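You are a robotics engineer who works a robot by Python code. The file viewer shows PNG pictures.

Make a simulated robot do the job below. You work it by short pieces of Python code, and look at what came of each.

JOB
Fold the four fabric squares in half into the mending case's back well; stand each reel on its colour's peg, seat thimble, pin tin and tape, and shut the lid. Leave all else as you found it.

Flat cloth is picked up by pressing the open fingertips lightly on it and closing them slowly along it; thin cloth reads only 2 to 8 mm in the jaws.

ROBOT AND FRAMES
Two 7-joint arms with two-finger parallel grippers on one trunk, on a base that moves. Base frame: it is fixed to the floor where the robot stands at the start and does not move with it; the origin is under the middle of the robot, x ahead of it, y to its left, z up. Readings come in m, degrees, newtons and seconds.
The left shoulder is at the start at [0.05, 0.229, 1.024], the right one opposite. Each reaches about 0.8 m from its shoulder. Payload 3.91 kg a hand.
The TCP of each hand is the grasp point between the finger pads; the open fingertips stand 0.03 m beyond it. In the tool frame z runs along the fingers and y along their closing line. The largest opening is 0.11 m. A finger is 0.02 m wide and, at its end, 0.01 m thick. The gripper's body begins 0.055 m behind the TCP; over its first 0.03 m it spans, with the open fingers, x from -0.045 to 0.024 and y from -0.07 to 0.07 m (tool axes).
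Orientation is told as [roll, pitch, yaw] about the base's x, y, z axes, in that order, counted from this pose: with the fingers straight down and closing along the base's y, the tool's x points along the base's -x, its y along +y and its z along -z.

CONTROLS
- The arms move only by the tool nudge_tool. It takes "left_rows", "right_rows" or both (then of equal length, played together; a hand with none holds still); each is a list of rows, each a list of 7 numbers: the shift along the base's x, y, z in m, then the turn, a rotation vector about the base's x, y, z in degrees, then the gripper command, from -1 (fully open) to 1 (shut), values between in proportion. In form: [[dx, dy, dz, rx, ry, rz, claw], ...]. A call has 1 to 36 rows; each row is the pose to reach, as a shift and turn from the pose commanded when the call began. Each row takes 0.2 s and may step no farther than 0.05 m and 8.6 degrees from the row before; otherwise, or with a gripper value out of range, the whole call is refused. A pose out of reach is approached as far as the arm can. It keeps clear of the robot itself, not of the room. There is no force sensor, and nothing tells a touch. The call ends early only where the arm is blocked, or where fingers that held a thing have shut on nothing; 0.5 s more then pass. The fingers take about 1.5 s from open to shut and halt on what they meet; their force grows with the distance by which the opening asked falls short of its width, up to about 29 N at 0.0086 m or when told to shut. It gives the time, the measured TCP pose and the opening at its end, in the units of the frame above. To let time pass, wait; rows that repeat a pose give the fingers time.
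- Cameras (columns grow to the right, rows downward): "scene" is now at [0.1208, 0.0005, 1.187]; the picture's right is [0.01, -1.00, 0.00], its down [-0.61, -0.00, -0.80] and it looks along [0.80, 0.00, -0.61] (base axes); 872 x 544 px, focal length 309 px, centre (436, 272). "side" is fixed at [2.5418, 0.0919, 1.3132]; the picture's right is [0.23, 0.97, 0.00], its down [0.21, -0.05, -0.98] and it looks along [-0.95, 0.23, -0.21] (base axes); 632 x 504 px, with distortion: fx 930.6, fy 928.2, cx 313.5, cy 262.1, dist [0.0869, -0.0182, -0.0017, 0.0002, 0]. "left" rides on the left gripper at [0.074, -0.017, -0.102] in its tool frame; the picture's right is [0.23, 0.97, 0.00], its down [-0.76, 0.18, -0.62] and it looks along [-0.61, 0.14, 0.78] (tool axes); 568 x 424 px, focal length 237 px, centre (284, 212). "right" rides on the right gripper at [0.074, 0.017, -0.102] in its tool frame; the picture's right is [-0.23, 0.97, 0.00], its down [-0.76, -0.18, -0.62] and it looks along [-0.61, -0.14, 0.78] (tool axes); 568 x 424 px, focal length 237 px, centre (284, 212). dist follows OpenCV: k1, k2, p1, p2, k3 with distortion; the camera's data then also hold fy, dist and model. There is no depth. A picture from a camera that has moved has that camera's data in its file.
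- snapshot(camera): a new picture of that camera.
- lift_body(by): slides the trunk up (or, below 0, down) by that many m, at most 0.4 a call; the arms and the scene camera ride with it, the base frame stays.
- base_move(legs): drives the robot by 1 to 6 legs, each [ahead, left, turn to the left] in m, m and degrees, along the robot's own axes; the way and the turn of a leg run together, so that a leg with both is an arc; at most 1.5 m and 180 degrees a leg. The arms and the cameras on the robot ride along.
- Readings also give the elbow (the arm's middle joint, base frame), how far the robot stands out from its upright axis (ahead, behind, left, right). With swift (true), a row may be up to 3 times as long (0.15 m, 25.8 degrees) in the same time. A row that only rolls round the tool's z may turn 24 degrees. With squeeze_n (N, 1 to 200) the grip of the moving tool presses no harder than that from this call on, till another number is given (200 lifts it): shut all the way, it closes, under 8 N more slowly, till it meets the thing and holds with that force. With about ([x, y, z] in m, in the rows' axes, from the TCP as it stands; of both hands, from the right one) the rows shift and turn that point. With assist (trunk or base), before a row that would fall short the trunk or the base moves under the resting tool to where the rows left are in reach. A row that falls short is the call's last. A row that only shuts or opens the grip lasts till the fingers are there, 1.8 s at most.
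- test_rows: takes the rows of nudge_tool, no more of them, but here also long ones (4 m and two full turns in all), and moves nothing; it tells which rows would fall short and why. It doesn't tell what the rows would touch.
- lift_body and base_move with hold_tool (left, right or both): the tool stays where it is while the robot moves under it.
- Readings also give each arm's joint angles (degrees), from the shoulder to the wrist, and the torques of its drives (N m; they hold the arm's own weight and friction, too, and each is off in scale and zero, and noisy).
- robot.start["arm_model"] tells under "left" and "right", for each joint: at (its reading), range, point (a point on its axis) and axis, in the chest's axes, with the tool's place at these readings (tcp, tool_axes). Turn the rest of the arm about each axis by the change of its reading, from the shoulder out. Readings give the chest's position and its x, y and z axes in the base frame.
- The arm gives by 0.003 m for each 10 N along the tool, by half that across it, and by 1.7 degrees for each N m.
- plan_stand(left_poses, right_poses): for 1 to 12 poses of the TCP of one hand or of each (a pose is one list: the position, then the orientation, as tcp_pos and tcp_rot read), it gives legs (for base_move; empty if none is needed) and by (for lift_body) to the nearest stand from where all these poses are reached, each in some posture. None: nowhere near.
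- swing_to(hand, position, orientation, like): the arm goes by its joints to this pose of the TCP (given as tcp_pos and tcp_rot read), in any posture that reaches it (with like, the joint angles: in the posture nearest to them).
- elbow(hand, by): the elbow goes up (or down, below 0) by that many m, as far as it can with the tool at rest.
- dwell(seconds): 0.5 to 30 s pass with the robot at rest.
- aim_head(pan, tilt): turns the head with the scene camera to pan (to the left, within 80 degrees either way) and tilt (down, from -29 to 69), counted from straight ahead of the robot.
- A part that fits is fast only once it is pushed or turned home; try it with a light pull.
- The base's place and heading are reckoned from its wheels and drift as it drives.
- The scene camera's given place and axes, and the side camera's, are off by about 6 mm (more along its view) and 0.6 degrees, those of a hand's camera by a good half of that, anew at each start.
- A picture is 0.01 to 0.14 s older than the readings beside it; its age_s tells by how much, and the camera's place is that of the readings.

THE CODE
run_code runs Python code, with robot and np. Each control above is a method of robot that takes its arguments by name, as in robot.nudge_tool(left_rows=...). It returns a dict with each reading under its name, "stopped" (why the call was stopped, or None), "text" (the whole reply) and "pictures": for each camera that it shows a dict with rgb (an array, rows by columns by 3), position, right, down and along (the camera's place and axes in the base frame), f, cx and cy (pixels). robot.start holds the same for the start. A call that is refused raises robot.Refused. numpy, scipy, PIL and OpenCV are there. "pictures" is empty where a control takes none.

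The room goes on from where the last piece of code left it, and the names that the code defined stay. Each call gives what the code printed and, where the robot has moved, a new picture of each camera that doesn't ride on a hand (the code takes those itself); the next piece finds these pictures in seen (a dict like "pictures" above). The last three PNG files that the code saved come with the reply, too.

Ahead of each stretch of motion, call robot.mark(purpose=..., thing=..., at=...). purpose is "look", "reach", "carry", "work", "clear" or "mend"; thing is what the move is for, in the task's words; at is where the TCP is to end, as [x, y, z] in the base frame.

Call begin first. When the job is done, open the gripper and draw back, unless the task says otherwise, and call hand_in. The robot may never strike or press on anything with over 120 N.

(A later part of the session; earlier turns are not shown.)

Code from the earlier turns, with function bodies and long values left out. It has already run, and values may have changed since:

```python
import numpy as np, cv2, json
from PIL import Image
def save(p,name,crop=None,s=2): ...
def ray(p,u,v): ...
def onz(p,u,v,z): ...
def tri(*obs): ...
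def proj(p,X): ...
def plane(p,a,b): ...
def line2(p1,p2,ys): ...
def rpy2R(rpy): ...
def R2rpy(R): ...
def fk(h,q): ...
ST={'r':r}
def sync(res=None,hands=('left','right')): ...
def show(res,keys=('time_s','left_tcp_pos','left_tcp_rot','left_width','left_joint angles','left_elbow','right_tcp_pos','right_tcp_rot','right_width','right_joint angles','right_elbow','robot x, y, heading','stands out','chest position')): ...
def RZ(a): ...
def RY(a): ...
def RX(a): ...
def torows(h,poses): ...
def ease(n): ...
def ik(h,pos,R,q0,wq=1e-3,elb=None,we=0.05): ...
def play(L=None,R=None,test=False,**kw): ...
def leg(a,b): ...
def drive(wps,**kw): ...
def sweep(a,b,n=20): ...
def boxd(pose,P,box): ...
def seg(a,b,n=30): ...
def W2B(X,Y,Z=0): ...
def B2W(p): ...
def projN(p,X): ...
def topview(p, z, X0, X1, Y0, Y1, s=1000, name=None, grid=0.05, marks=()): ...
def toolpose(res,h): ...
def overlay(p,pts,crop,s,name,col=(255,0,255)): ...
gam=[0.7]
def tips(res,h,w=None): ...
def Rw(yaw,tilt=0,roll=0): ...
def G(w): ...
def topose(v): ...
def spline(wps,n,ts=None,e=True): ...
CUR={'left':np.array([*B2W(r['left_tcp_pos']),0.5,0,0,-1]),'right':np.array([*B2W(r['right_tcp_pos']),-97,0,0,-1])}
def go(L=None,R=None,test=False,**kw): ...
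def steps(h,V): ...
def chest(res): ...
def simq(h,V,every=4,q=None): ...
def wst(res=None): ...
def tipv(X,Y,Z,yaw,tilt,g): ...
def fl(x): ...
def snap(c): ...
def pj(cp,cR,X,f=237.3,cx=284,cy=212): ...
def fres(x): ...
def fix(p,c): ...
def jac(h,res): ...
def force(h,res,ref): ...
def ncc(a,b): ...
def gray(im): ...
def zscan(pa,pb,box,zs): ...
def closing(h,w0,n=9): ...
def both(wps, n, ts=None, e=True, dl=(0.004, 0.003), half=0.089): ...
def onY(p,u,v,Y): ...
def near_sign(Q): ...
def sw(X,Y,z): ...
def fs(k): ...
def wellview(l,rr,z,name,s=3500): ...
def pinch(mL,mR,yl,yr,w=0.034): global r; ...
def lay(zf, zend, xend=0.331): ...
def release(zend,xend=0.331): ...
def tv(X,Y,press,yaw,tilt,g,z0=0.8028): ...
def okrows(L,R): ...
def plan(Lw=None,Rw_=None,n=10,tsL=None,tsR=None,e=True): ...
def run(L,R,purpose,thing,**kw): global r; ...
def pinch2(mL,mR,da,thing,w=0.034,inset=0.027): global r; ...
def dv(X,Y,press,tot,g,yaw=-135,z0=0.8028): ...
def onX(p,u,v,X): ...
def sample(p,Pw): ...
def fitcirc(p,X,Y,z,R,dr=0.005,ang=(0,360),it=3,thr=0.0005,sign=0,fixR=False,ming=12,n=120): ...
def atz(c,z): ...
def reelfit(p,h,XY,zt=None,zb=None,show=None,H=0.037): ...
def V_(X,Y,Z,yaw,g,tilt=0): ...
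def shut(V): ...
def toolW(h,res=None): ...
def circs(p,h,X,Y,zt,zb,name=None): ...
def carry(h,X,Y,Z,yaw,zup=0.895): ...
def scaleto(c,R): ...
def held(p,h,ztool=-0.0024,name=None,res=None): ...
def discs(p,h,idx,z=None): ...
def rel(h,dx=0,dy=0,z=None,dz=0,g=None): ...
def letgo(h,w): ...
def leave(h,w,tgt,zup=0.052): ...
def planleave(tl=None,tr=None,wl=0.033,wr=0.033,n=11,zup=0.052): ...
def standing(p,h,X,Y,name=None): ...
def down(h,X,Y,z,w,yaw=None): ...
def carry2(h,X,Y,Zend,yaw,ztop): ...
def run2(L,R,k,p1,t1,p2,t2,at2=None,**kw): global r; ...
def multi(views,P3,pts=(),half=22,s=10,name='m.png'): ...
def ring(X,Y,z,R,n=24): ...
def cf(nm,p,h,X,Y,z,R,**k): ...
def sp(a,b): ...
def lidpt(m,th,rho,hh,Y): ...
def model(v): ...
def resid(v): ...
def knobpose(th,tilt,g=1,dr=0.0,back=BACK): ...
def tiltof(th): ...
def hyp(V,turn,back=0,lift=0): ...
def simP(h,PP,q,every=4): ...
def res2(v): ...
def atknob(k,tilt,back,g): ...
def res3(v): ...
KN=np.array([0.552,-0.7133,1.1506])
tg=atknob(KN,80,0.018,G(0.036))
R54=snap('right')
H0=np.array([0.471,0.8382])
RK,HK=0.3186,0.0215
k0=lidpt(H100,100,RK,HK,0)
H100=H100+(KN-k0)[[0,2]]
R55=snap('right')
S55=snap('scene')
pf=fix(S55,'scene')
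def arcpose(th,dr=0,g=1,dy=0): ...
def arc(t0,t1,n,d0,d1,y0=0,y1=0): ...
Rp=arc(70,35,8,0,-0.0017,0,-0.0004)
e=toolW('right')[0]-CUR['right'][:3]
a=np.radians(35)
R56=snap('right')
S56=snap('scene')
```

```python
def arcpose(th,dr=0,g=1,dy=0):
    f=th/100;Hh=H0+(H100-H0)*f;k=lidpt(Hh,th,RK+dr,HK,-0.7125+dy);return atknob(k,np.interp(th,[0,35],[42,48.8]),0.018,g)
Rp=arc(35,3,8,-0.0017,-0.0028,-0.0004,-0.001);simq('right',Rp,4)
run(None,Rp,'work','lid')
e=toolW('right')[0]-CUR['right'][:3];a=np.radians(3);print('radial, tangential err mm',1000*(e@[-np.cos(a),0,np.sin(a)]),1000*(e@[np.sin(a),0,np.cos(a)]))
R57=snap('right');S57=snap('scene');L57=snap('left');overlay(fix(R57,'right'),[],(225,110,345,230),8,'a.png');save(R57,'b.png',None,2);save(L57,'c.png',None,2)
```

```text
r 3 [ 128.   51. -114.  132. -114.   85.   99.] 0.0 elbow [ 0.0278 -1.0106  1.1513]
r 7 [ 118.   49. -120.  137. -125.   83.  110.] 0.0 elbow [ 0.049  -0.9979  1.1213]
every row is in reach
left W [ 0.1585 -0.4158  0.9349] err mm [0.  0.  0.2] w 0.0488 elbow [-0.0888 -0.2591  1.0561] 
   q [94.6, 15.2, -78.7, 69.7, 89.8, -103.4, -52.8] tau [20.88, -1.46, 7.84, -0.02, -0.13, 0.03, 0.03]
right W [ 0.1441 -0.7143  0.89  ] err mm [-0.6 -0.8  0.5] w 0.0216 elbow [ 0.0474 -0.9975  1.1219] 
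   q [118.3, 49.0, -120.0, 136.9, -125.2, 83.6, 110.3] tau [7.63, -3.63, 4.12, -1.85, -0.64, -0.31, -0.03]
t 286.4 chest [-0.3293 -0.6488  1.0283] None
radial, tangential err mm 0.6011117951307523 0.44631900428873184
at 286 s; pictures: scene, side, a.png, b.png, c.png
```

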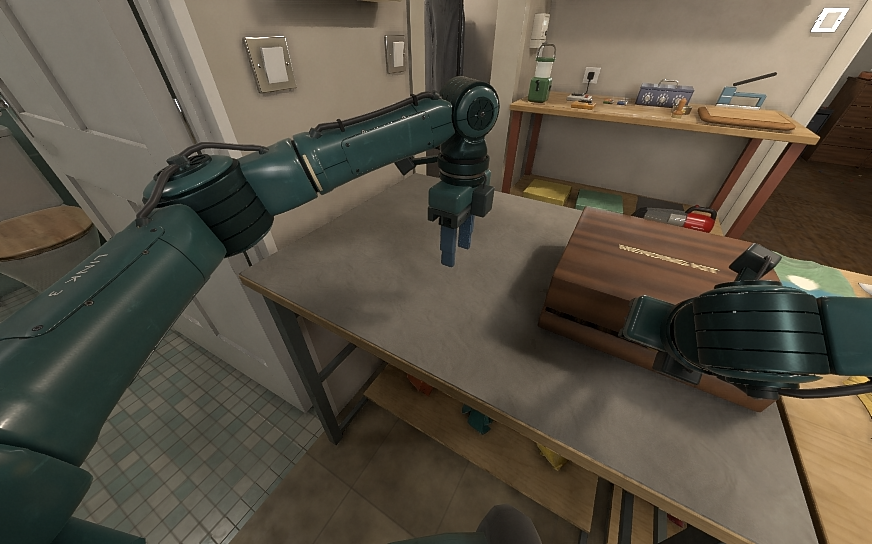

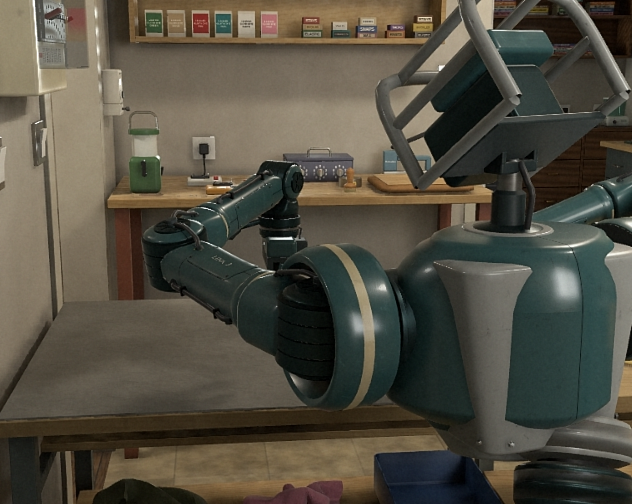

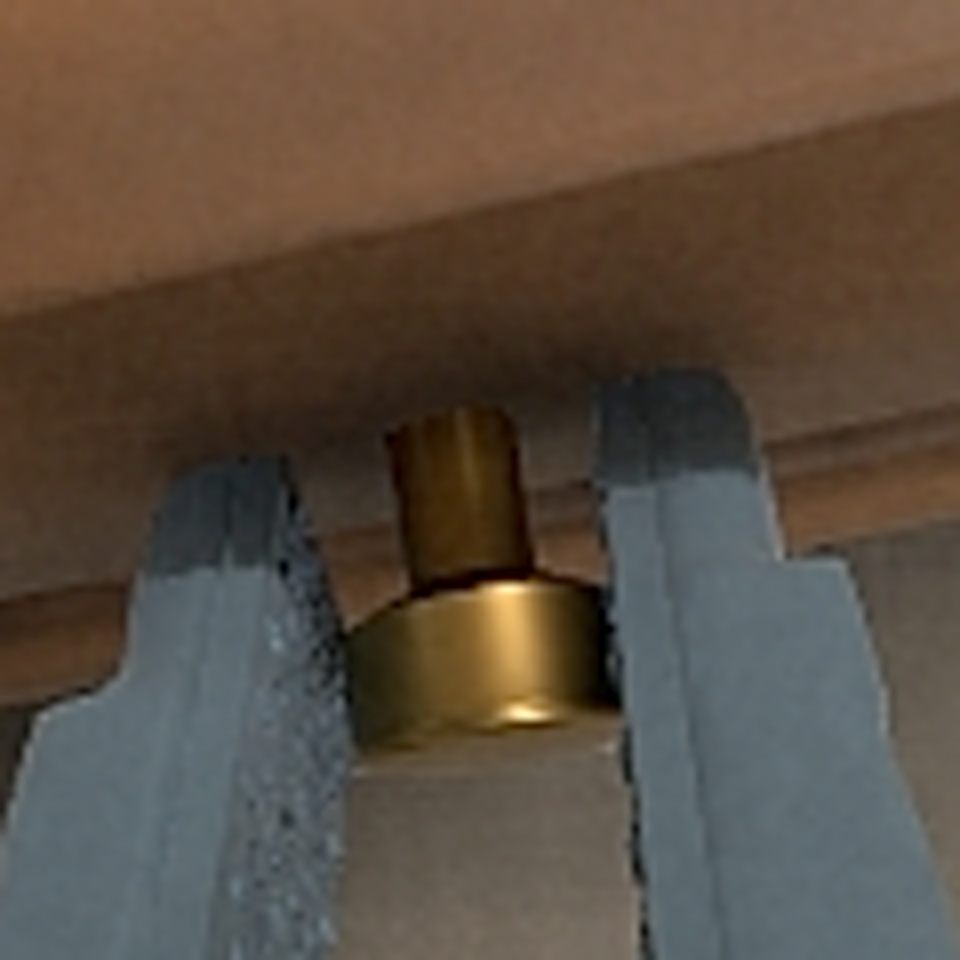

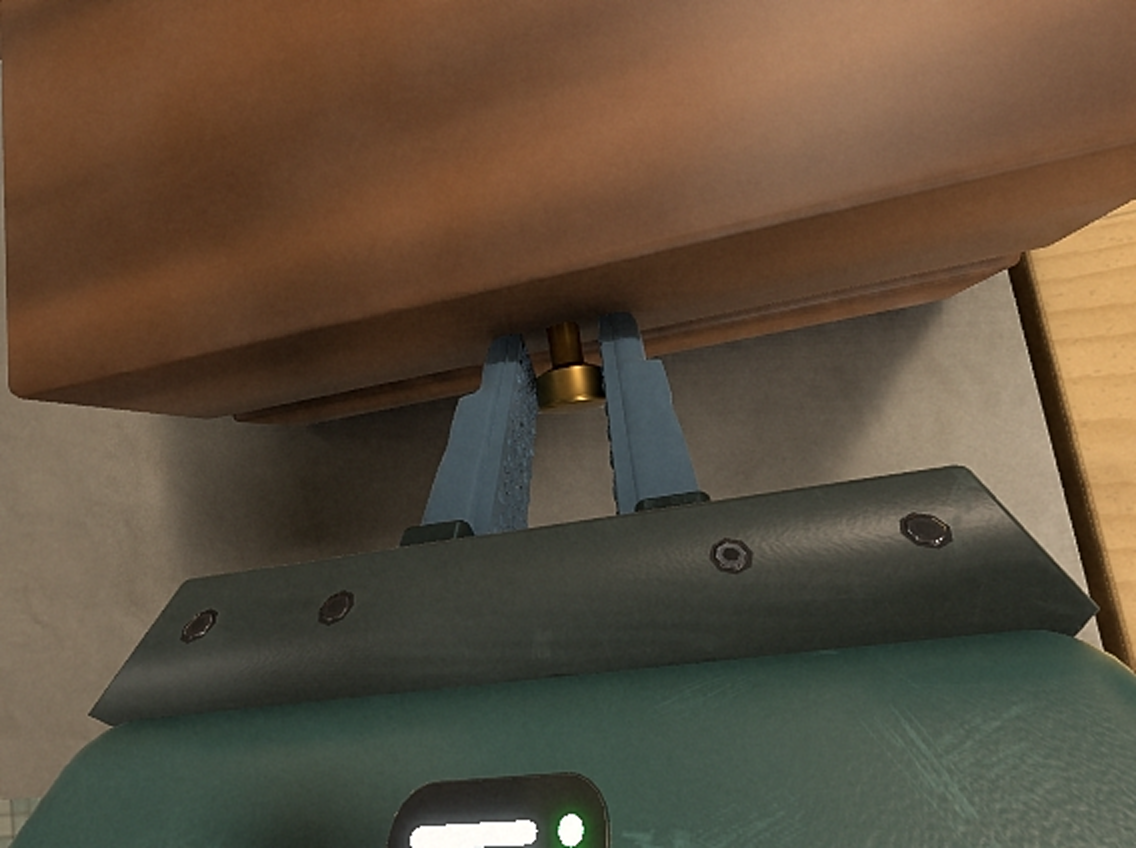

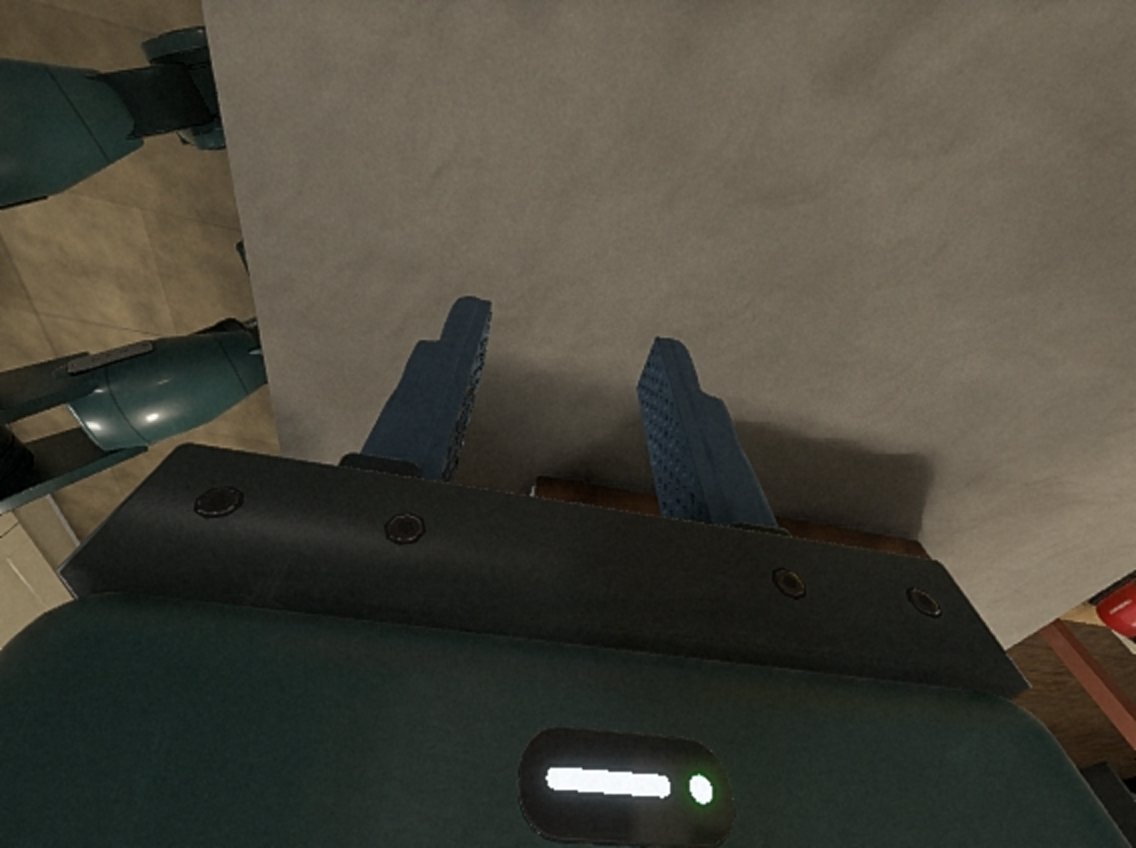

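```python
pf=fix(S57,'scene');gam[0]=0.55
def front(p,name,X=0.169):
    pf=fix(p,'scene');s=5000;ys=-0.555-(np.arange(int(0.32*s))+.5)/s;zs=0.93-(np.arange(int(0.14*s))+.5)/s
    ZZ,YY=np.meshgrid(zs,ys,indexing='ij');c,_=sample(pf,np.stack([np.full_like(ZZ,X),YY,ZZ],-1))
    im=(255*(np.clip(c,0,255)/255)**0.55).astype(np.uint8).copy()
    for z in np.arange(0.80,0.93,0.01):
        v=int((0.93-z)*s);cv2.putText(im,'%.2f'%z,(0,v+4),0,0.45,(255,255,0),1)
        for u in range(50,im.shape[1],100): cv2.drawMarker(im,(u,v),(0,255,255),cv2.MARKER_CROSS,5,1)
    Image.fromarray(im).save(name)
front(S57,'a.png');front(S56,'b.png')
```

```text
at 286 s; pictures: a.png, b.png
```

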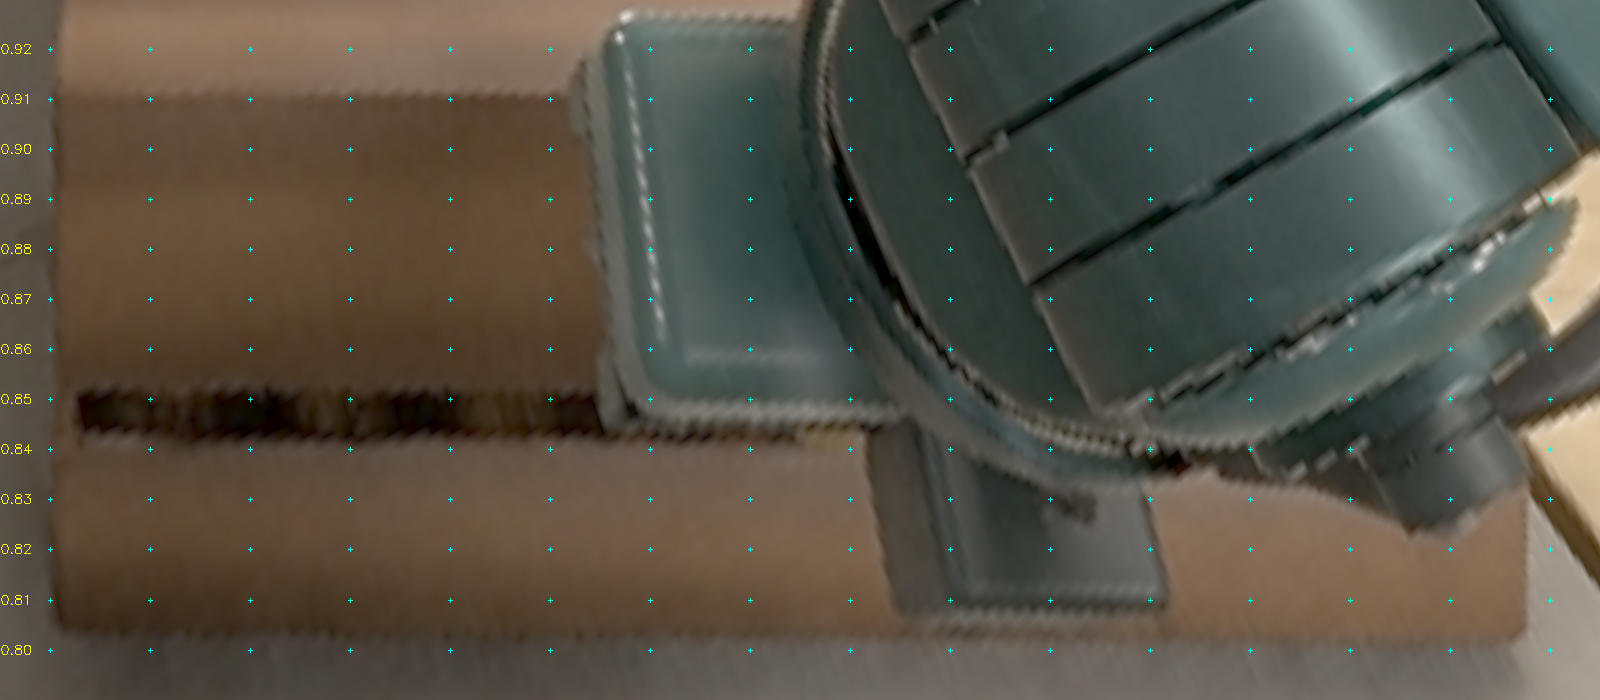

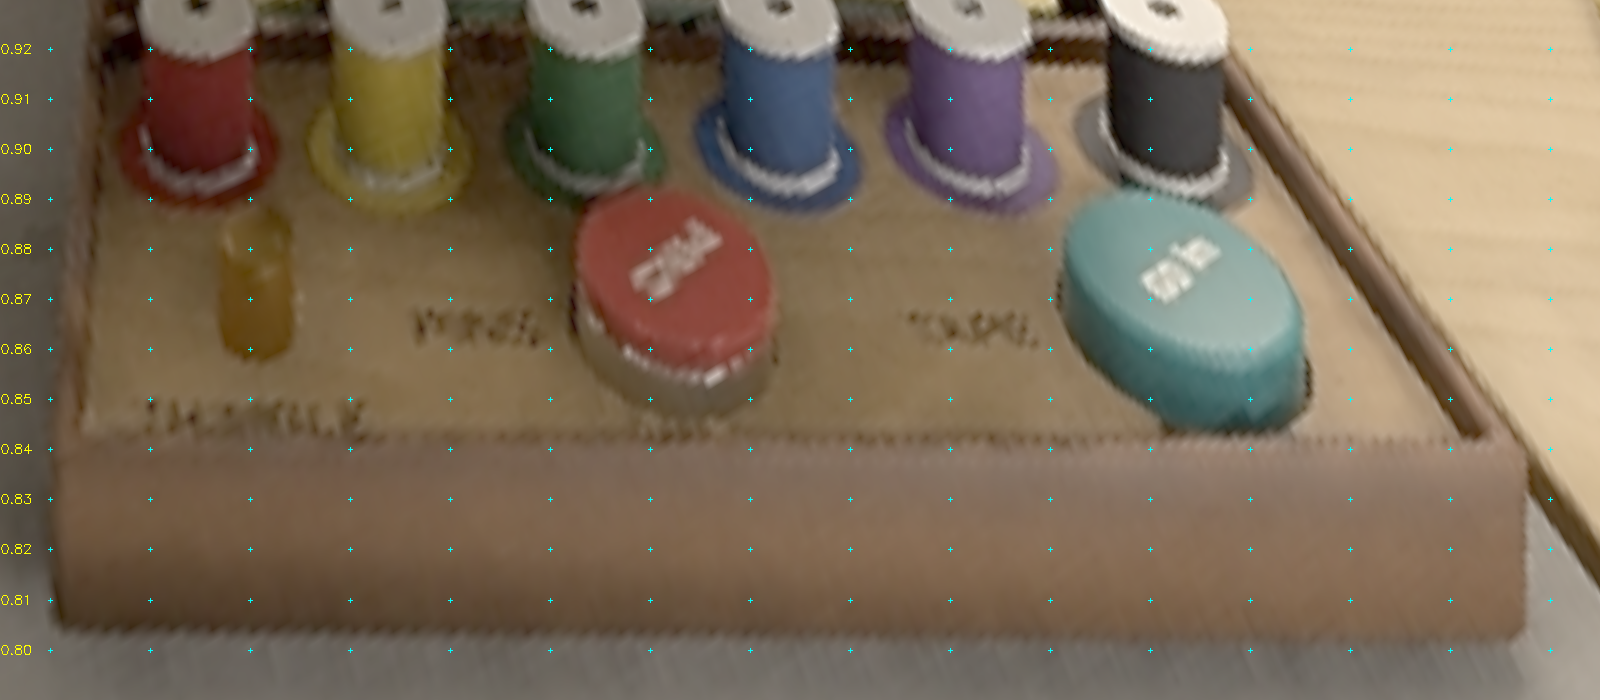

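```python
_,Rp=plan(None,[rel('right',dx=-0.0012,dy=-0.0003,dz=-0.0165)],n=5)
run(None,Rp,'work','lid')
R58=snap('right');S58=snap('scene');front(S58,'a.png');gam[0]=0.8;overlay(fix(R58,'right'),[],(225,110,345,230),8,'b.png')
```

```text
every row is in reach
!! right off by [0.001  0.0002 0.0058] None
left W [ 0.158  -0.4161  0.9352] err mm [-0.5 -0.3  0.5] w 0.0488 elbow [-0.0884 -0.26    1.0561] 
   q [94.5, 15.2, -78.7, 69.8, 89.8, -103.4, -52.8] tau [20.0, -0.84, 7.98, 0.2, -0.19, 0.08, 0.1]
right W [ 0.1426 -0.7141  0.8788] err mm [-0.9 -0.3  5.8] w 0.0216 elbow [ 0.0521 -0.9951  1.1149] 
   q [116.2, 48.6, -120.8, 137.1, -128.0, 83.8, 111.9] tau [4.24, -4.25, 1.12, -0.71, -0.1, -1.11, 0.13]
t 287.6 chest [-0.33   -0.649   1.0285] None
at 288 s; pictures: scene, side, a.png, b.png
```

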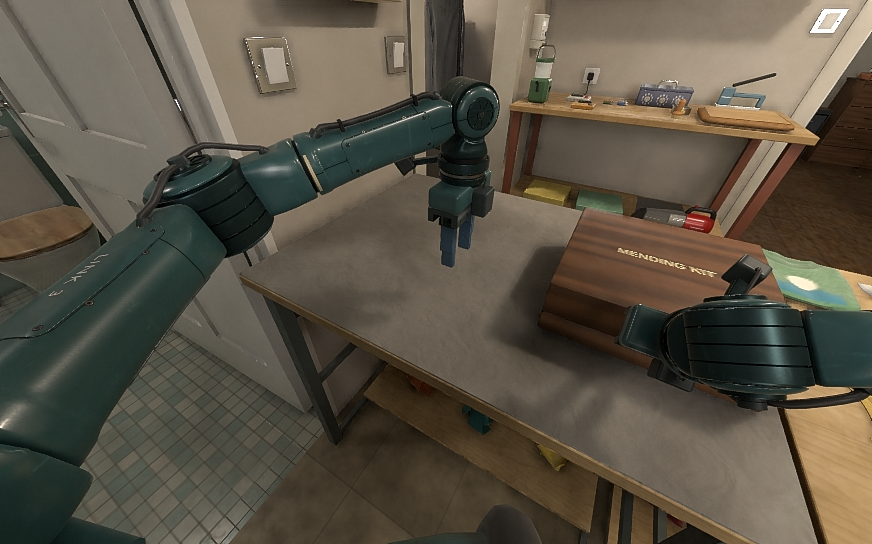

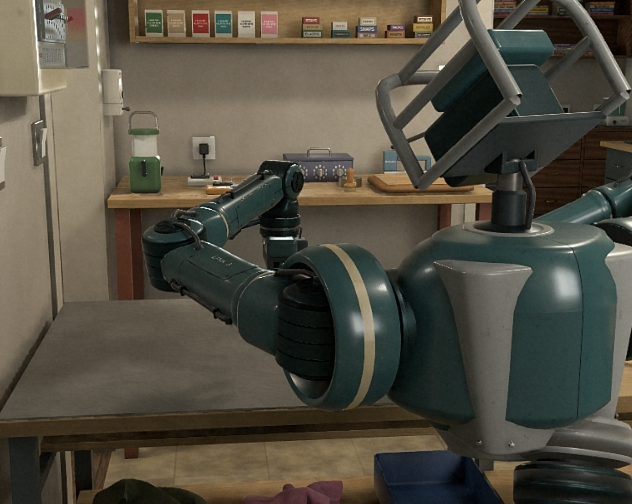

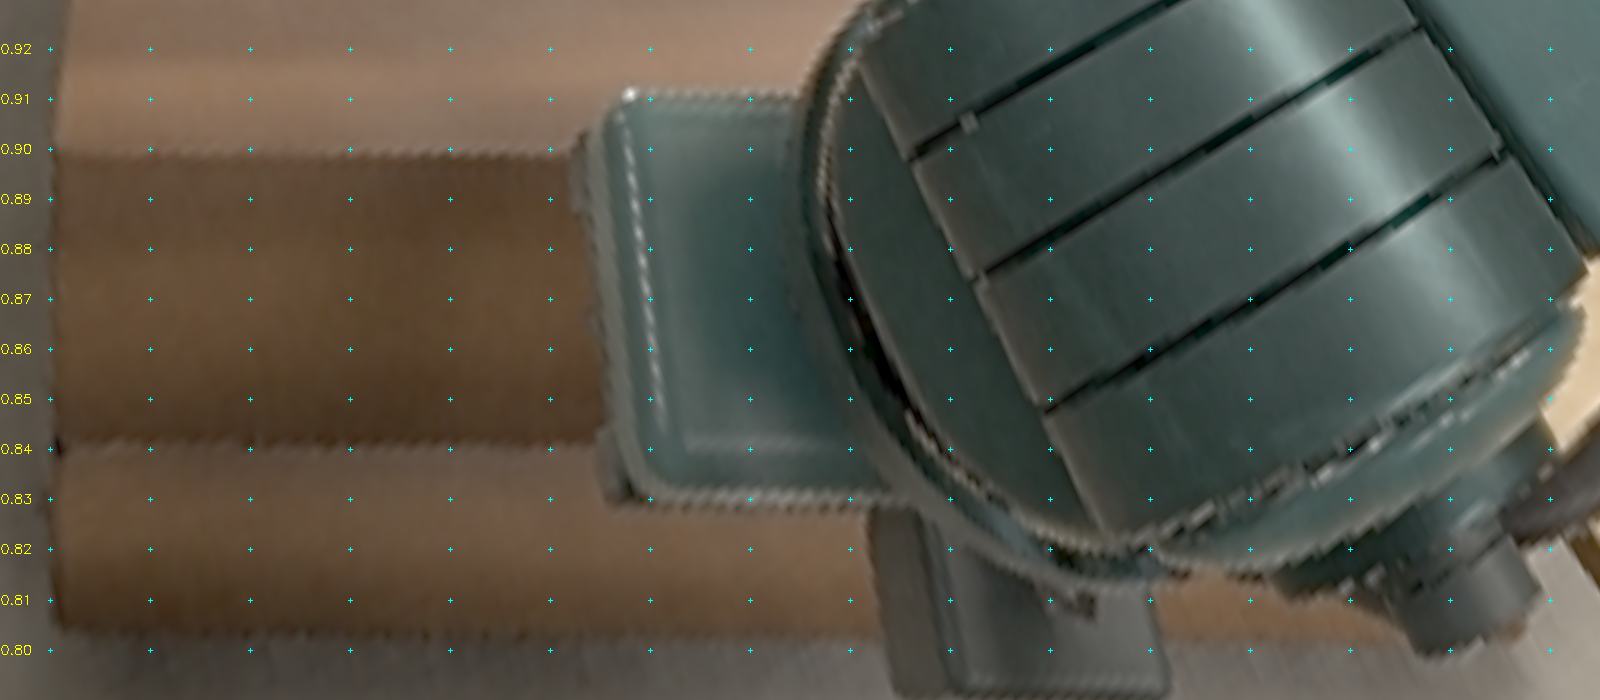

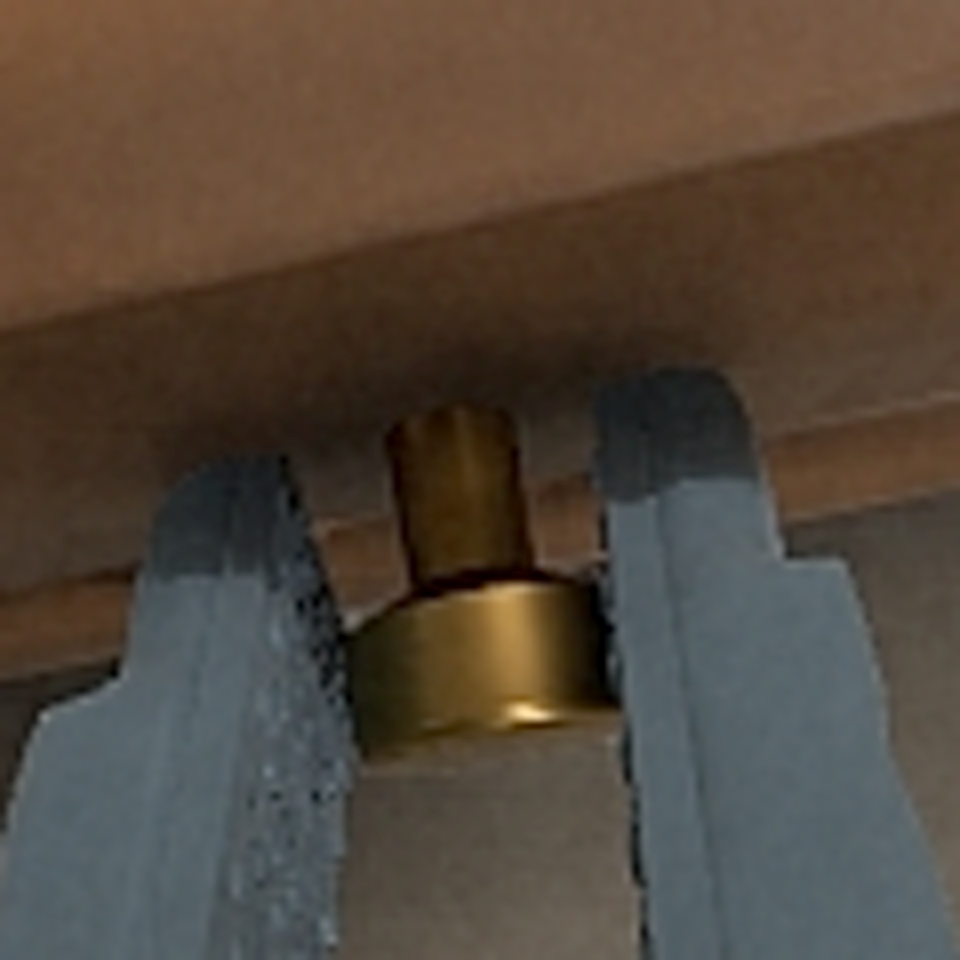

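```python
sv=CUR['right'].copy()
a=[rel('right',dx=-0.001,dz=0.0048)];a.append(a[0].copy());a[1][6]=G(0.04);CUR['right']=a[-1];c=a[-1]
_,Rp=plan(None,[V_(c[0]-0.014,c[1],c[2]+0.024,-180,G(0.045),41),V_(0.112,-0.755,0.955,-180,G(0.075),30),V_(0.10,-0.88,0.99,-180,-1,12)],n=9)
CUR['right']=sv;Rp=a+Rp;simq('right',Rp,4)
run(None,Rp,'clear','lid')
S59=snap('scene');front(S59,'a.png');gam[0]=0.7;overlay(fix(S59,'scene'),[],(520,190,820,430),4,'b.png');save(snap('right'),'c.png',None,2)
```

```text
r 3 [ 121.   50. -116.  139. -116.   85.  108.] 0.0 elbow [ 0.0393 -1.0049  1.1323]
r 7 [ 134.   72. -108.  133.  -85.   94.   77.] 0.0 elbow [-0.0341 -1.0952  1.1038]
r 10 [ 137.   83. -107.  127.  -78.  105.   62.] 0.0 elbow [-0.0717 -1.1261  1.0647]
every row is in reach
left W [ 0.1585 -0.4156  0.9346] err mm [ 0.1  0.2 -0.1] w 0.0488 elbow [-0.0887 -0.259   1.0561] 
   q [94.5, 15.2, -78.7, 69.8, 89.8, -103.4, -52.8] tau [20.84, -1.37, 7.75, 0.04, -0.13, 0.03, 0.06]
right W [ 0.0998 -0.8798  0.99  ] err mm [-0.2  0.2  0. ] w 0.11 elbow [-0.0719 -1.1264  1.0642] 
   q [136.9, 83.5, -106.7, 127.0, -78.3, 104.9, 61.9] tau [3.82, -8.51, 3.2, -2.43, -0.32, -0.17, 0.04]
t 290.9 chest [-0.3293 -0.6488  1.0285] None
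at 291 s; pictures: scene, side, a.png, b.png, c.png
```

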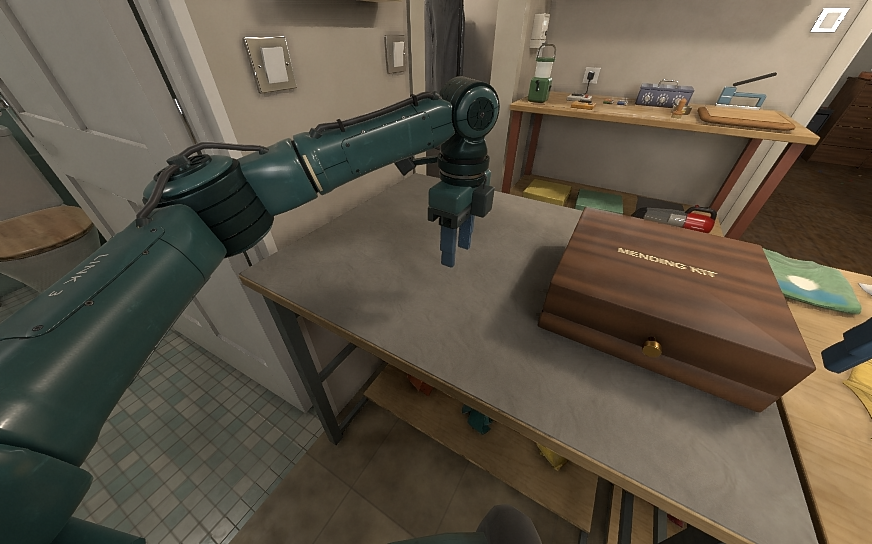

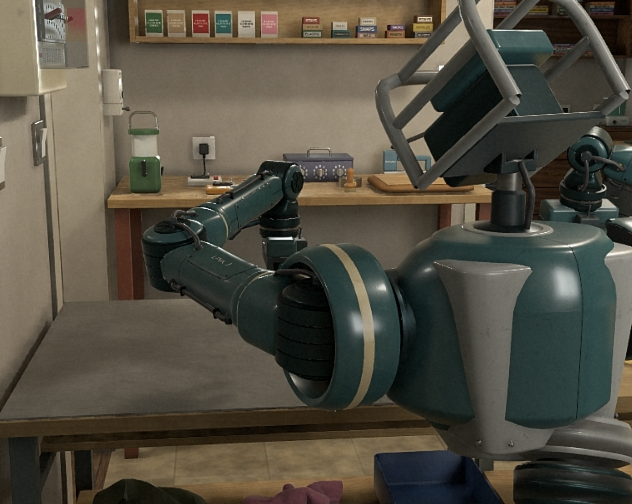

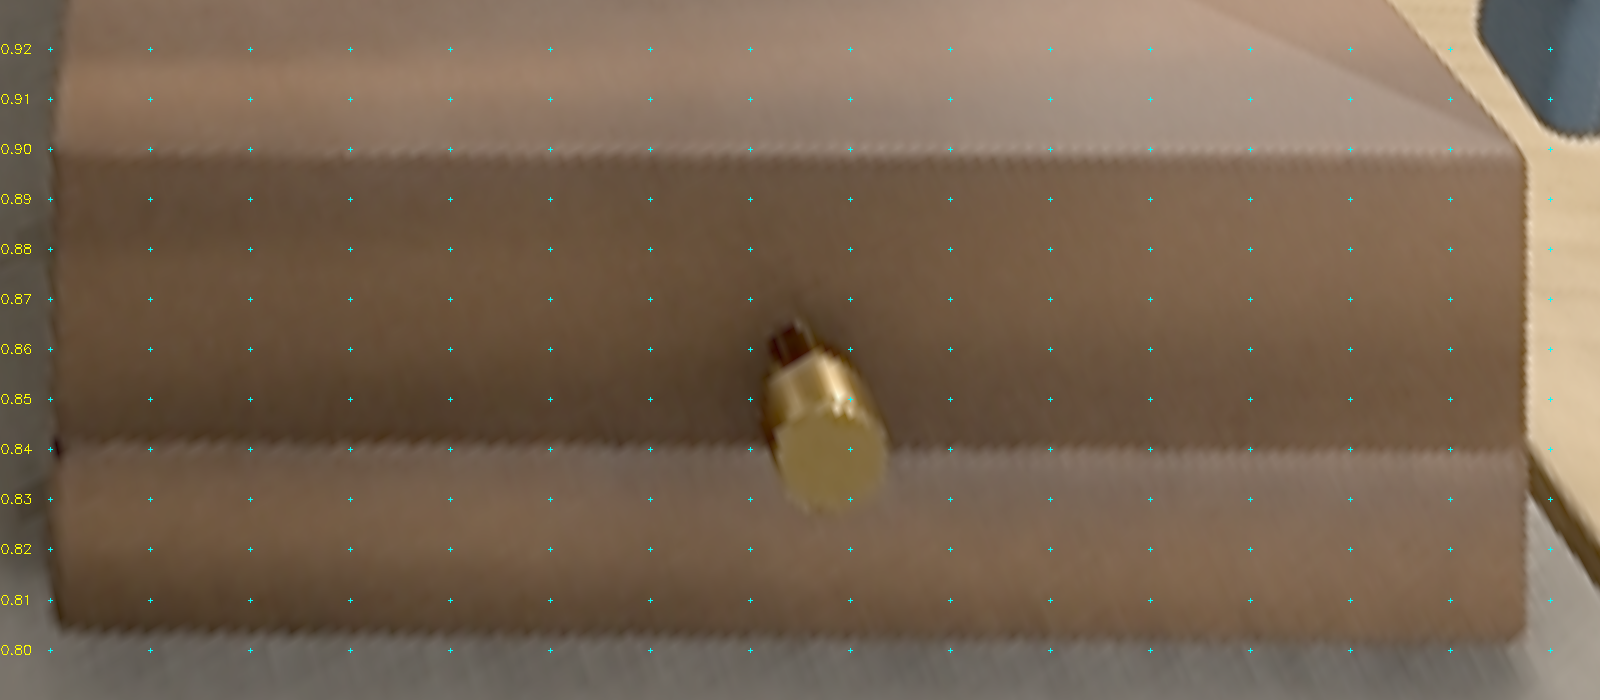

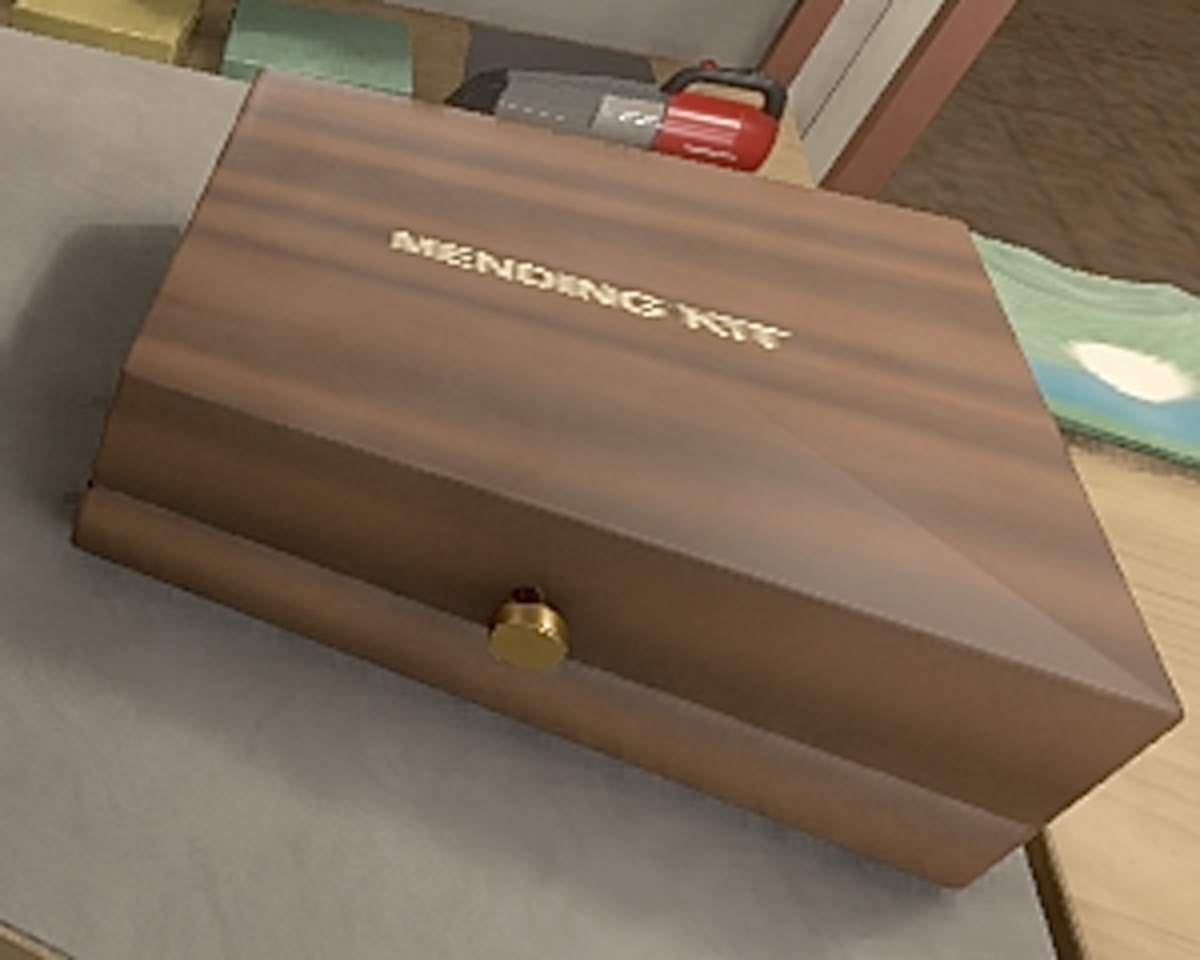

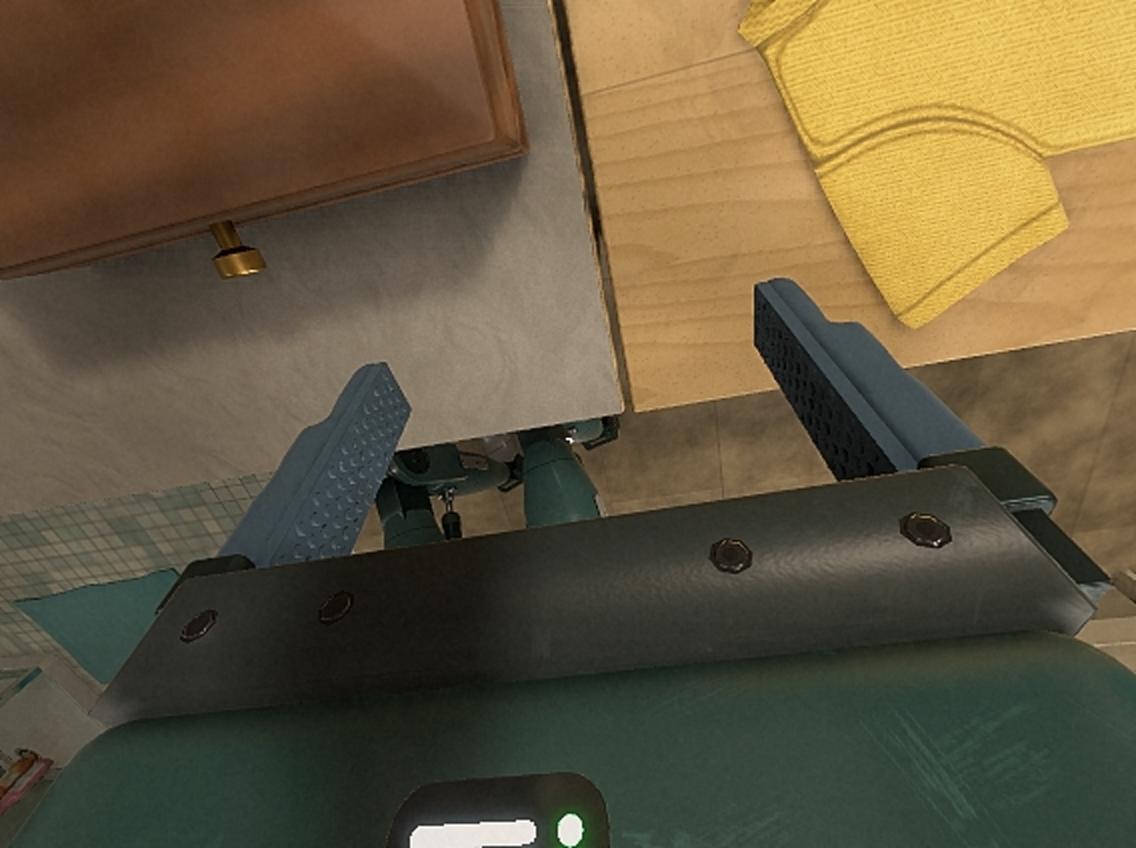

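Request:
hand_in()

```text
Handed in.
```

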